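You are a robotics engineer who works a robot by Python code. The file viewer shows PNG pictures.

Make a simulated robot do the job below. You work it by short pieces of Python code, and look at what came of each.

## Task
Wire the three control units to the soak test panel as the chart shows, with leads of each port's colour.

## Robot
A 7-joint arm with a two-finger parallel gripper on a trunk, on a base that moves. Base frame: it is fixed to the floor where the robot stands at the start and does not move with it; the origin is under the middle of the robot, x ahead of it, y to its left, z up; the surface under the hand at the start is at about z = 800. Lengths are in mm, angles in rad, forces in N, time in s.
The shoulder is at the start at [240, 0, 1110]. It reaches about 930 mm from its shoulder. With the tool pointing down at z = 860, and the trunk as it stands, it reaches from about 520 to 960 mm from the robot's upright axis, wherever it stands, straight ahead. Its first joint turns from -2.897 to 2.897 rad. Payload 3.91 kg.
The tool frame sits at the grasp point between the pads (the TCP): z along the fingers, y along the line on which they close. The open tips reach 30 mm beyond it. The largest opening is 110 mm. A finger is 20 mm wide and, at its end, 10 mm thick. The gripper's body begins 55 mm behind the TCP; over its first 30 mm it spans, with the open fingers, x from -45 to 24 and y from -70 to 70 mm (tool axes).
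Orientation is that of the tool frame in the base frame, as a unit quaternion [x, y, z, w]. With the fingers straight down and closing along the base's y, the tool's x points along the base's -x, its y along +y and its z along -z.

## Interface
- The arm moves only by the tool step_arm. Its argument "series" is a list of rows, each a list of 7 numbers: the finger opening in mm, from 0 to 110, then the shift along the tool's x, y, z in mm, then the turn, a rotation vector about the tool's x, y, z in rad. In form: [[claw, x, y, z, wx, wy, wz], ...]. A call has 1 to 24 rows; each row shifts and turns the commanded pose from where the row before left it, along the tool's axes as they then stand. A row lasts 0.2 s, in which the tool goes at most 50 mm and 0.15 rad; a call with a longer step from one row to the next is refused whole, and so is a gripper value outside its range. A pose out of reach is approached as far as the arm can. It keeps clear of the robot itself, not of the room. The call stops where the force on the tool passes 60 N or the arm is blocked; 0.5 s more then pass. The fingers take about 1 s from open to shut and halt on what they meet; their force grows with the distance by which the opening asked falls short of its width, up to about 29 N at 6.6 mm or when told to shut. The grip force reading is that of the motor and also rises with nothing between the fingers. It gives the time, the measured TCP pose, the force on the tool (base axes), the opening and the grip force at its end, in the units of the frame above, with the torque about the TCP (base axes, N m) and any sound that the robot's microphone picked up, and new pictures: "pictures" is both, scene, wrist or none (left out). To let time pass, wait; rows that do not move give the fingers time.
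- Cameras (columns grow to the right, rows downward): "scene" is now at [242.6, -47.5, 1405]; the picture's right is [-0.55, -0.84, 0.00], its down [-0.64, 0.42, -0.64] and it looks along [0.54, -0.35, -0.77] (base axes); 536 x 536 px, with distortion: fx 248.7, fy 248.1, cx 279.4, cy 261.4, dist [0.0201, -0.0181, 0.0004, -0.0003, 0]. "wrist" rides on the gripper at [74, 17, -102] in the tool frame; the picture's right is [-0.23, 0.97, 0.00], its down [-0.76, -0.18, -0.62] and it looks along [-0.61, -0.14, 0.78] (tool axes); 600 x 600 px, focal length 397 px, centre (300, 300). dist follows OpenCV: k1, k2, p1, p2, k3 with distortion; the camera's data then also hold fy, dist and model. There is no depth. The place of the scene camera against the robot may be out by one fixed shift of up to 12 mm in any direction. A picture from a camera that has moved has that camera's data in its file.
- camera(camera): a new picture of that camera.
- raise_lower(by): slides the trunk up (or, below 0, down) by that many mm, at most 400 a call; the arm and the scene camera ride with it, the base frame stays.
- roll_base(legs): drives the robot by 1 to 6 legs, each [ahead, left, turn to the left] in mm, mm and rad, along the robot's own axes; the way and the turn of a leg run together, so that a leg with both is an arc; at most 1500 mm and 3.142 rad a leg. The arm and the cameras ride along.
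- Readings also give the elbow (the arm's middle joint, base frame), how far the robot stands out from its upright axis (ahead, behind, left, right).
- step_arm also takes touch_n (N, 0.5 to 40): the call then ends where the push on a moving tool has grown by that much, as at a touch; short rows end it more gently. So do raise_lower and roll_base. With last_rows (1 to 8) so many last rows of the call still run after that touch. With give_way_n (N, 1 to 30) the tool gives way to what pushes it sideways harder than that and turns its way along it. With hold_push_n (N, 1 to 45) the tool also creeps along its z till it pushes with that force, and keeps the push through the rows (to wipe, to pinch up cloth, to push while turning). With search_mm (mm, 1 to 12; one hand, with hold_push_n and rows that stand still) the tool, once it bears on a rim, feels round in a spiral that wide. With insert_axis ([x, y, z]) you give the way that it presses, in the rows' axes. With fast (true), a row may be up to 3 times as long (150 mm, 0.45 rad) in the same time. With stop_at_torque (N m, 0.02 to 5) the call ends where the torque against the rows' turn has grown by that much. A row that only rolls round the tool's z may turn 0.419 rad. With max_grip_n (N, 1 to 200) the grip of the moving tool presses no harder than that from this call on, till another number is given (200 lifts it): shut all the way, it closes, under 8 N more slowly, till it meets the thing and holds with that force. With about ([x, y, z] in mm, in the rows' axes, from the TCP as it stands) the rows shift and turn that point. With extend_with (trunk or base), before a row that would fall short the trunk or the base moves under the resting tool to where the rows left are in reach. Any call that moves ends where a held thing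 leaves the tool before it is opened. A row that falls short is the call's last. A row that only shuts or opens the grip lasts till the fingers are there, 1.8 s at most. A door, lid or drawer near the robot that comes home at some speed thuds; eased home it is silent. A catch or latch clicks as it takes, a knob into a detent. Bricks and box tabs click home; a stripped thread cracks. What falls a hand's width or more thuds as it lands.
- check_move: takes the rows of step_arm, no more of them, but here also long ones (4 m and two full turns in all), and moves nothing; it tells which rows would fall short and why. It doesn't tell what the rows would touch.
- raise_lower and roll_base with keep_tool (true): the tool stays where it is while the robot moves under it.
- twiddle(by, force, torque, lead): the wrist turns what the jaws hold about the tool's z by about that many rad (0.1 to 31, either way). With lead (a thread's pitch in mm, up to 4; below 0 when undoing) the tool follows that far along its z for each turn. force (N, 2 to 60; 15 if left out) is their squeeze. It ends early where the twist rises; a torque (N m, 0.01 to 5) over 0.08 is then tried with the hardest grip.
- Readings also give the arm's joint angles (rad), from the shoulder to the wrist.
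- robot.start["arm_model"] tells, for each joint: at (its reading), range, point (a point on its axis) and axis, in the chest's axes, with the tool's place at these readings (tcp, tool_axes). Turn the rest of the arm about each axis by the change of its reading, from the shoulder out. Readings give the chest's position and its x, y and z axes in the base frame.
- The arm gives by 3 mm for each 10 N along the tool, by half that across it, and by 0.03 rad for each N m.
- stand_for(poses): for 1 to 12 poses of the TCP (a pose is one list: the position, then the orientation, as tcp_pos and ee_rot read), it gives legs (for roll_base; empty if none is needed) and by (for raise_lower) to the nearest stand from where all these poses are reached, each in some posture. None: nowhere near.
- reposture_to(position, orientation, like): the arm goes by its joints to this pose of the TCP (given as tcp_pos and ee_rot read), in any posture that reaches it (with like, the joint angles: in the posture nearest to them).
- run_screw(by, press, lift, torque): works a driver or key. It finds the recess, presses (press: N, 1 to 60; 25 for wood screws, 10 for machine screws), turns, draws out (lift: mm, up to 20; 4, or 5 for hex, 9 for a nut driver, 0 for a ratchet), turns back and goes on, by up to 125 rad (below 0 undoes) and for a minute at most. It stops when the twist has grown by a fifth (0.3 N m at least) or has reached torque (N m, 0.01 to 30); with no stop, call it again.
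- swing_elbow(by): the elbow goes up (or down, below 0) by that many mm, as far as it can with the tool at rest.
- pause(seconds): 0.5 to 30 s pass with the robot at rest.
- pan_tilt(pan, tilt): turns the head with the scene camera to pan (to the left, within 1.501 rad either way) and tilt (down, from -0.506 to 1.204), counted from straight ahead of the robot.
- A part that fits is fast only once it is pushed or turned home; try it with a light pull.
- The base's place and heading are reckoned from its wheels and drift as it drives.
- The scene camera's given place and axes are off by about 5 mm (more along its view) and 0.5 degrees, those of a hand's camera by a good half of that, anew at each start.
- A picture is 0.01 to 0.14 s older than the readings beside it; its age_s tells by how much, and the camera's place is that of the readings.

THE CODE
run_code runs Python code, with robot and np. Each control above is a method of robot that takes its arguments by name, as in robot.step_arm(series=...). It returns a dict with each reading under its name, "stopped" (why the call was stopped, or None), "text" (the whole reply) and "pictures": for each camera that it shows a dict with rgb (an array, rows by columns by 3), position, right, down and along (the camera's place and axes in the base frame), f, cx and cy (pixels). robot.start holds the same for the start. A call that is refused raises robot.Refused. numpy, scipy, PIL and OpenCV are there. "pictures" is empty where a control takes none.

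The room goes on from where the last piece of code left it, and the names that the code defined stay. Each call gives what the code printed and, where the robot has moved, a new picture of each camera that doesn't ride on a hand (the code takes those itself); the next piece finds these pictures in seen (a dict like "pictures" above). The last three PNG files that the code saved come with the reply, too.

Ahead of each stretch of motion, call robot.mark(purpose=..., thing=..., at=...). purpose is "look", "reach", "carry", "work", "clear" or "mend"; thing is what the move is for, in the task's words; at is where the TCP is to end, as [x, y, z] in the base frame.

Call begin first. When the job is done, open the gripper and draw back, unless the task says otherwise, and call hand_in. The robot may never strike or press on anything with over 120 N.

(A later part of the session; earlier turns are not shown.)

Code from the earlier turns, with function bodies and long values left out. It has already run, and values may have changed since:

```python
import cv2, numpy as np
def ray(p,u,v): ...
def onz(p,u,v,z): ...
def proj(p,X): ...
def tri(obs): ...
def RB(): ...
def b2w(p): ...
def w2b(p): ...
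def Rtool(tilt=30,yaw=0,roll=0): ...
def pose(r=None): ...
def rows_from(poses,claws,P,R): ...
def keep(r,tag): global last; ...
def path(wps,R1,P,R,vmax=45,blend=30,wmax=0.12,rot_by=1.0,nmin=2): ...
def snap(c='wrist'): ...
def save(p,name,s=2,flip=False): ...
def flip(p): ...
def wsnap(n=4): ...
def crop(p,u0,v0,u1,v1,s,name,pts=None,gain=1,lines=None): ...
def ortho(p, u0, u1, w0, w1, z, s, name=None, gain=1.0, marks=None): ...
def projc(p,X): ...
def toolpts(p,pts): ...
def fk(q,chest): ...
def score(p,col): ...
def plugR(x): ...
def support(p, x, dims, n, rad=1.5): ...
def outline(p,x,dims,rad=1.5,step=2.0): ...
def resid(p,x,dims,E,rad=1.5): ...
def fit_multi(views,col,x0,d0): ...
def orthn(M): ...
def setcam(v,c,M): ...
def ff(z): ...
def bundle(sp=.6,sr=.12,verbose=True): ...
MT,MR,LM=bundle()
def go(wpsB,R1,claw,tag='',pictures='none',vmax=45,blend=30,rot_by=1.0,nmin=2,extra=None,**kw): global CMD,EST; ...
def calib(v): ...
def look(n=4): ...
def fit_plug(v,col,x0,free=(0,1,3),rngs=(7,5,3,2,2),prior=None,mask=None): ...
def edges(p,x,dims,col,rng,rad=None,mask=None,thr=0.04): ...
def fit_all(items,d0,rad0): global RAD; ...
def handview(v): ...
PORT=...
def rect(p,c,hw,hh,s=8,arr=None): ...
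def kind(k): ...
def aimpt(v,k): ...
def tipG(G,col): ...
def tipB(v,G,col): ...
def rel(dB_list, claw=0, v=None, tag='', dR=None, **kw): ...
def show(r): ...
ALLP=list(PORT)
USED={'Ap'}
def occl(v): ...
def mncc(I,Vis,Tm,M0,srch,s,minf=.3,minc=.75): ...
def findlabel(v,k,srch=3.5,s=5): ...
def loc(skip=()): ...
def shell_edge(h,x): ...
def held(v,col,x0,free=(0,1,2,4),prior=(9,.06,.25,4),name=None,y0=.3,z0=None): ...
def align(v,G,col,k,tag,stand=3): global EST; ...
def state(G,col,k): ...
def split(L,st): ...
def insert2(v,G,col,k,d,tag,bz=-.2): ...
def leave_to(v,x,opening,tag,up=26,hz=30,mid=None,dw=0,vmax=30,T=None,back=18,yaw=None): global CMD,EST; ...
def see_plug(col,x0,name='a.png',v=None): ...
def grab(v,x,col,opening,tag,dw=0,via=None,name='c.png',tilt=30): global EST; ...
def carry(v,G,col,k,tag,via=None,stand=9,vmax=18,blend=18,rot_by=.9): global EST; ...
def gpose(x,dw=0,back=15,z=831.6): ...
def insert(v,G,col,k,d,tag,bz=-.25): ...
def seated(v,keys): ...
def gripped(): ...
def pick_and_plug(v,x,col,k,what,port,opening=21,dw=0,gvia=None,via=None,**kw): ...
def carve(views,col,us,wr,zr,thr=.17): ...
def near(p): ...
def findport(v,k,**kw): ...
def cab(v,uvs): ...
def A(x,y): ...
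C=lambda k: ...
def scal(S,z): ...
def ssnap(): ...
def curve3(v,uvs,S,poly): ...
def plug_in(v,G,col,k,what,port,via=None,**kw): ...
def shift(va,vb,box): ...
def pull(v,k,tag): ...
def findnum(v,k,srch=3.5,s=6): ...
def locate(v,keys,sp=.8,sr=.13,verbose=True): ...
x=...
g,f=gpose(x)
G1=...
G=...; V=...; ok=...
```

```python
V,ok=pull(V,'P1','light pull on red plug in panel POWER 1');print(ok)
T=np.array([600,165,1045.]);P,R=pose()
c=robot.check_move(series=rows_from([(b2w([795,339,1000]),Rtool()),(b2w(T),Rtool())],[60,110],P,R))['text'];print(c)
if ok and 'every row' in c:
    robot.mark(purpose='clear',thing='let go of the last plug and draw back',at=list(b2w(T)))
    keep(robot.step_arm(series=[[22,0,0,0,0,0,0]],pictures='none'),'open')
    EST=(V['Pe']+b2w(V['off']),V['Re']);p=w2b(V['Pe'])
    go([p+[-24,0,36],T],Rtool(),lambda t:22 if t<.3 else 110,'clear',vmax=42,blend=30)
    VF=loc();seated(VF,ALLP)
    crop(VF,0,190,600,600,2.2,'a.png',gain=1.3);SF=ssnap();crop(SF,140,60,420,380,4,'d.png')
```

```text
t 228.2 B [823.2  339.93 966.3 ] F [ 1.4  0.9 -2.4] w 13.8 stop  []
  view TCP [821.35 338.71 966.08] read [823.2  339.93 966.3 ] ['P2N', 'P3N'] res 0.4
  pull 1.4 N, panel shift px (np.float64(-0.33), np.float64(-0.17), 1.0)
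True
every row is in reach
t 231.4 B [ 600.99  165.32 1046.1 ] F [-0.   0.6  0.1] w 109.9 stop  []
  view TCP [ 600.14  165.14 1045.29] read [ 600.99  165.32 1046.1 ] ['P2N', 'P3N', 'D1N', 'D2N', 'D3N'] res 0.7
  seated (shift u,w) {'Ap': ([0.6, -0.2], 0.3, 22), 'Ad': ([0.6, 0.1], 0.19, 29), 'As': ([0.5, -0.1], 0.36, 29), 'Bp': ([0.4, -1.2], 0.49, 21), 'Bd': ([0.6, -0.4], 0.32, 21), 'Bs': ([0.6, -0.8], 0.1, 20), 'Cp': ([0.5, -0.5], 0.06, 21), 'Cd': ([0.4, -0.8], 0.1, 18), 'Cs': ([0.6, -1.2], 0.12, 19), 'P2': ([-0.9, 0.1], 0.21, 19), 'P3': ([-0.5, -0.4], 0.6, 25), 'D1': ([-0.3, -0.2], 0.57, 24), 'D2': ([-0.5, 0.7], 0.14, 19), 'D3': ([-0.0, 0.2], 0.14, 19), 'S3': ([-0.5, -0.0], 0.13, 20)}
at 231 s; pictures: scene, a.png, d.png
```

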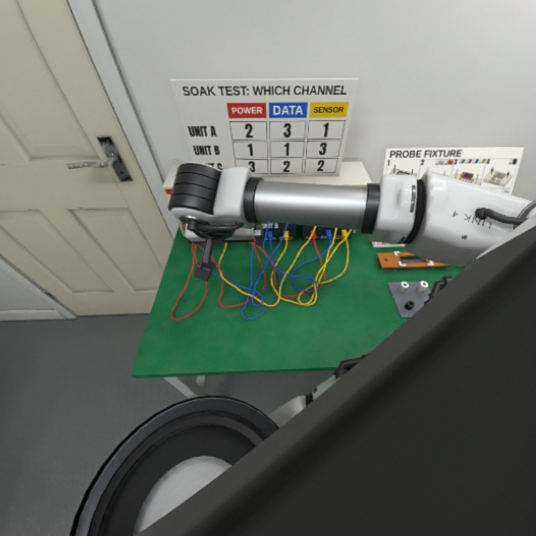

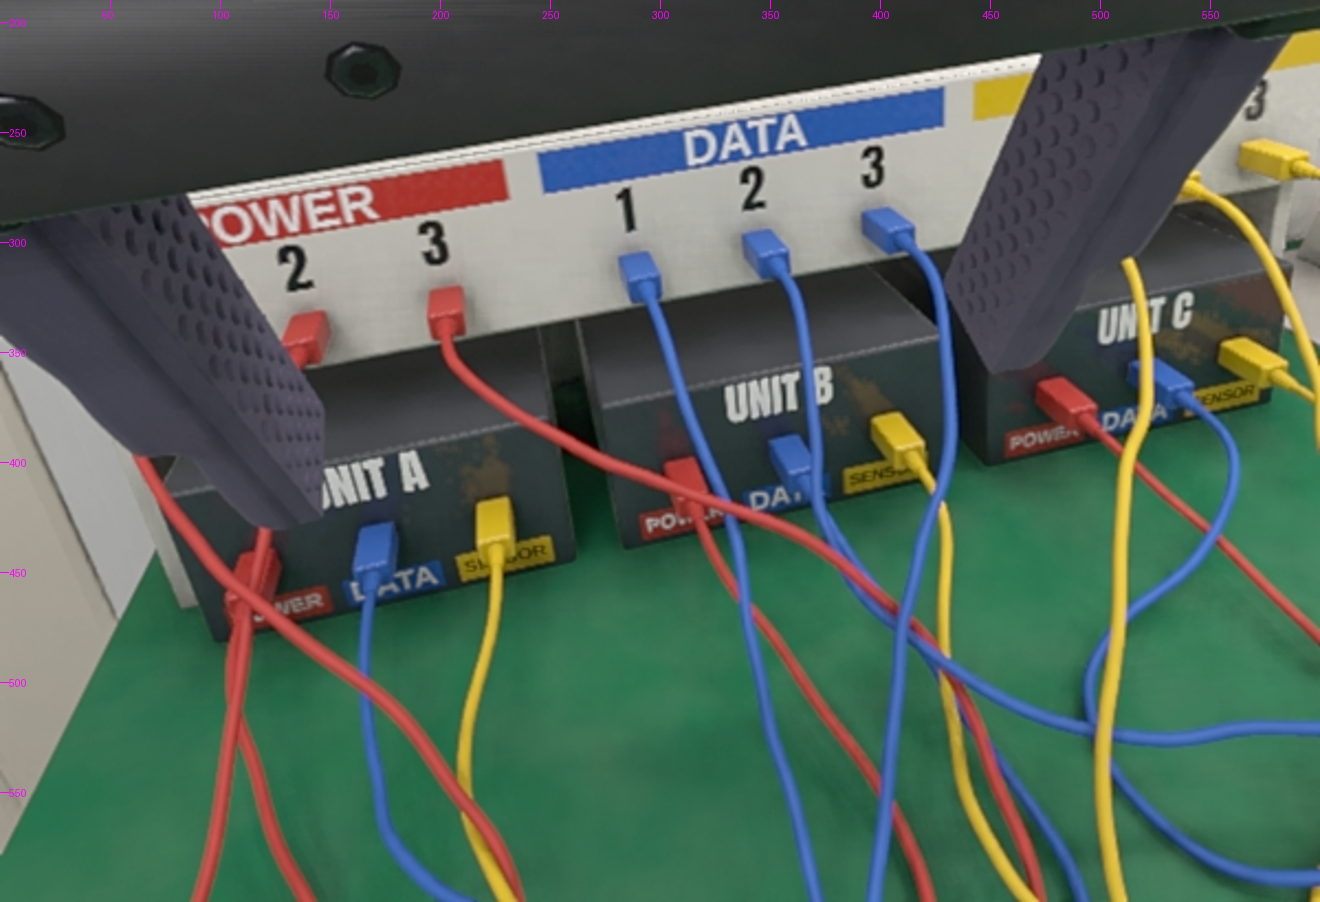

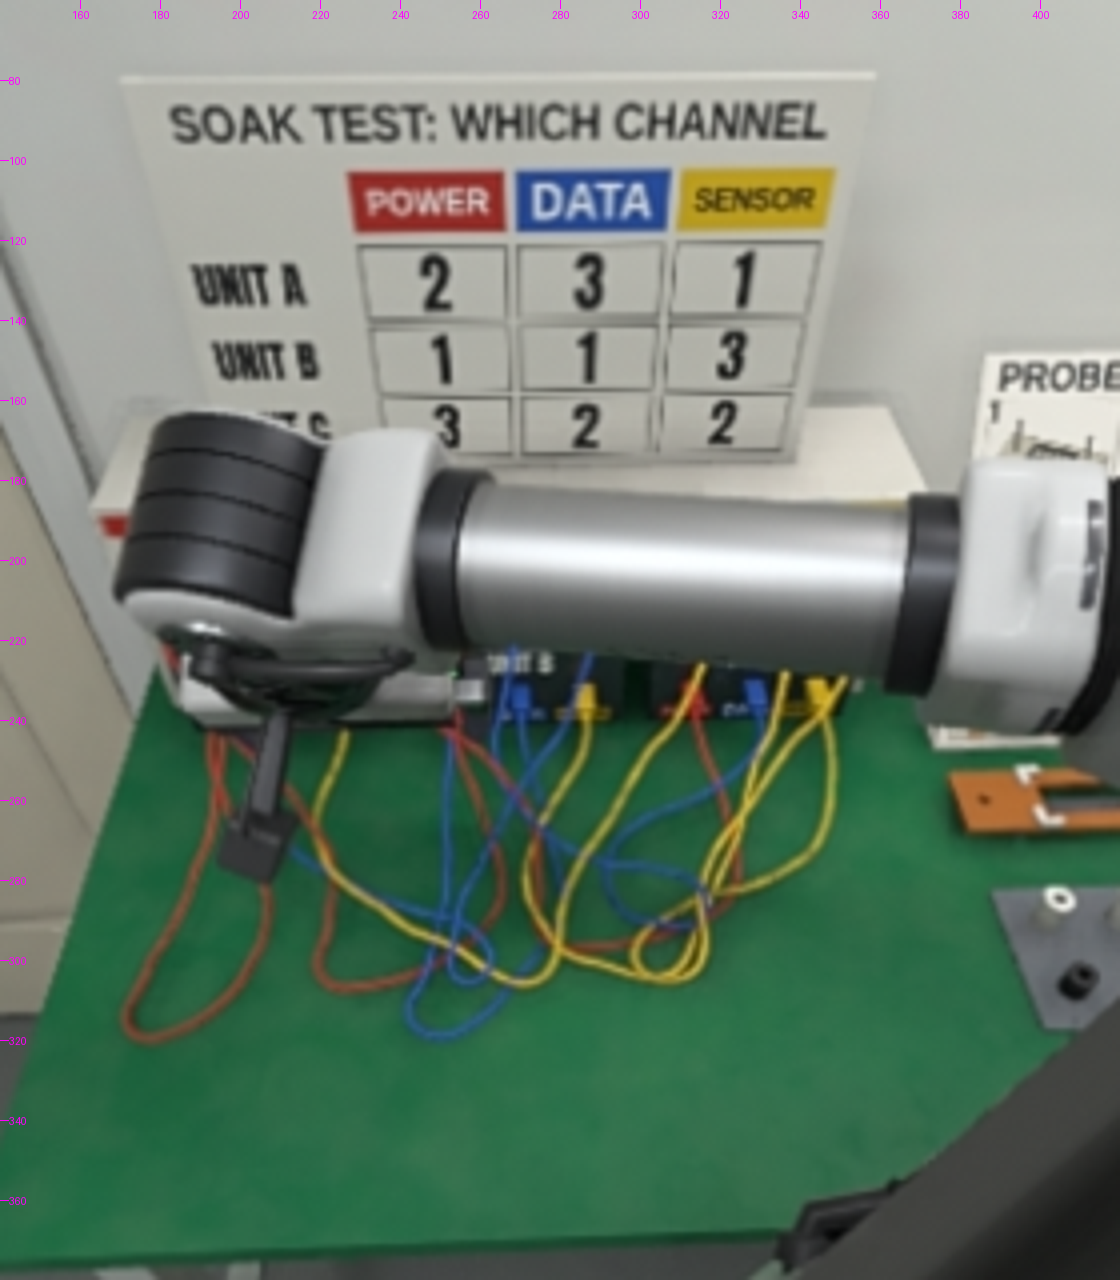

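```python
for T in ([600,165,1150.],[620,165,1150.],[620,165,1135.]):
    T=np.array(T);P,R=pose();c=robot.check_move(series=rows_from([(b2w(T),Rtool())],[110],P,R))['text']
    q=dict(VF);setcam(q,b2w(T)+Rtool()@MT,Rtool()@MR);uv=projc(q,[b2w(PORT[k]-[14,0,0]) for k in('P1','S1','S2')]);hid=[int(VF['occh'][int(b),int(a)]) for a,b in uv]
    print(T,c,uv.round().tolist(),hid)
    if 'every row' in c and not any(hid):
        robot.mark(purpose='clear',thing='draw the hand back from the wired rack',at=list(b2w(T)))
        go([T],Rtool(),110,'clear2',vmax=30)
        VF2=loc();seated(VF2,ALLP);crop(VF2,0,220,600,600,2.2,'a.png',gain=1.3)
        break
```

```text
[ 600.  165. 1150.] every row is in reach [[108.0, 447.0], [475.0, 367.0], [521.0, 357.0]] [0, 0, 0]
t 232.9 B [ 600.6   164.03 1148.5 ] F [-0.2  0.1  0.5] w 109.9 stop  []
  view TCP [ 600.1   164.46 1149.36] read [ 600.6   164.03 1148.5 ] ['P2N', 'P3N', 'D1N', 'D2N', 'D3N', 'S2N', 'S3N'] res 0.7
  seated (shift u,w) {'Ap': ([0.2, -0.3], 0.16, 21), 'Ad': ([0.3, -0.0], 0.27, 30), 'As': ([0.0, -0.1], 0.31, 25), 'Bp': ([-0.1, 1.3], 1.09, 27), 'Bd': ([0.1, -1.0], 0.53, 22), 'Bs': ([0.3, -0.8], 0.6, 25), 'Cp': ([0.1, -0.2], 0.09, 19), 'Cd': ([0.2, -0.3], 0.11, 16), 'Cs': ([0.3, -0.8], 0.26, 20), 'P1': ([-0.5, -0.9], 0.41, 32), 'P2': ([-0.8, -0.6], 0.4, 29), 'P3': ([-0.7, -0.5], 0.55, 26), 'D1': ([-0.5, -0.2], 0.43, 25), 'D2': ([-0.7, 0.5], 0.33, 23), 'D3': ([-0.4, 0.3], 0.14, 18), 'S2': ([-1.3, 0.9], 0.17, 18), 'S3': ([-1.2, 1.0], 0.1, 17)}
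at 233 s; pictures: scene, a.png
```

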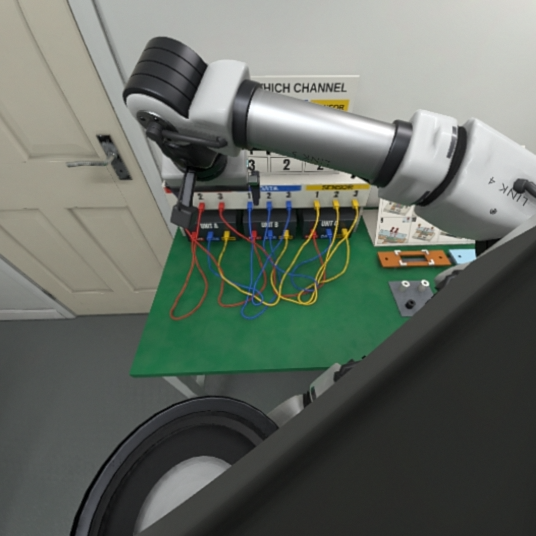

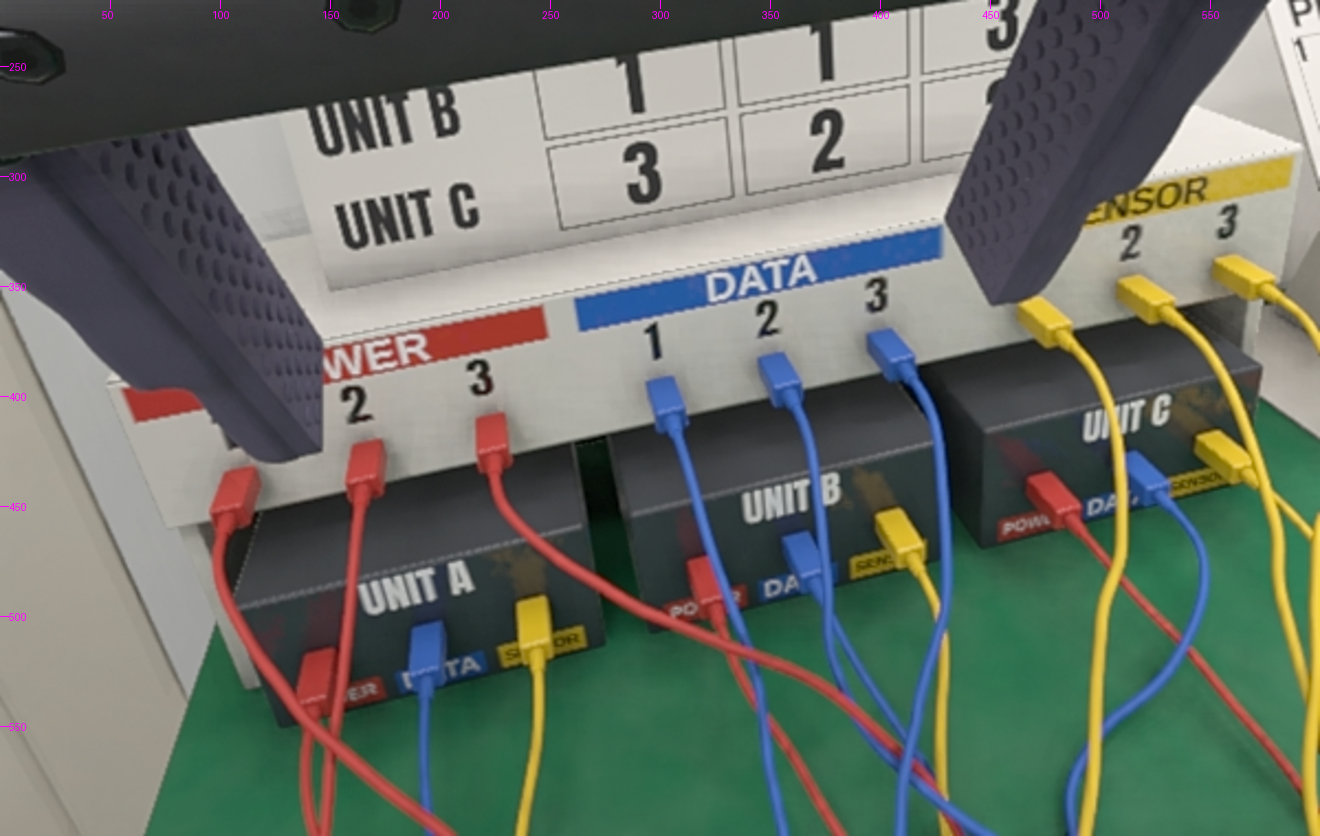

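Request:
hand_in()

```text
Handed in.
```

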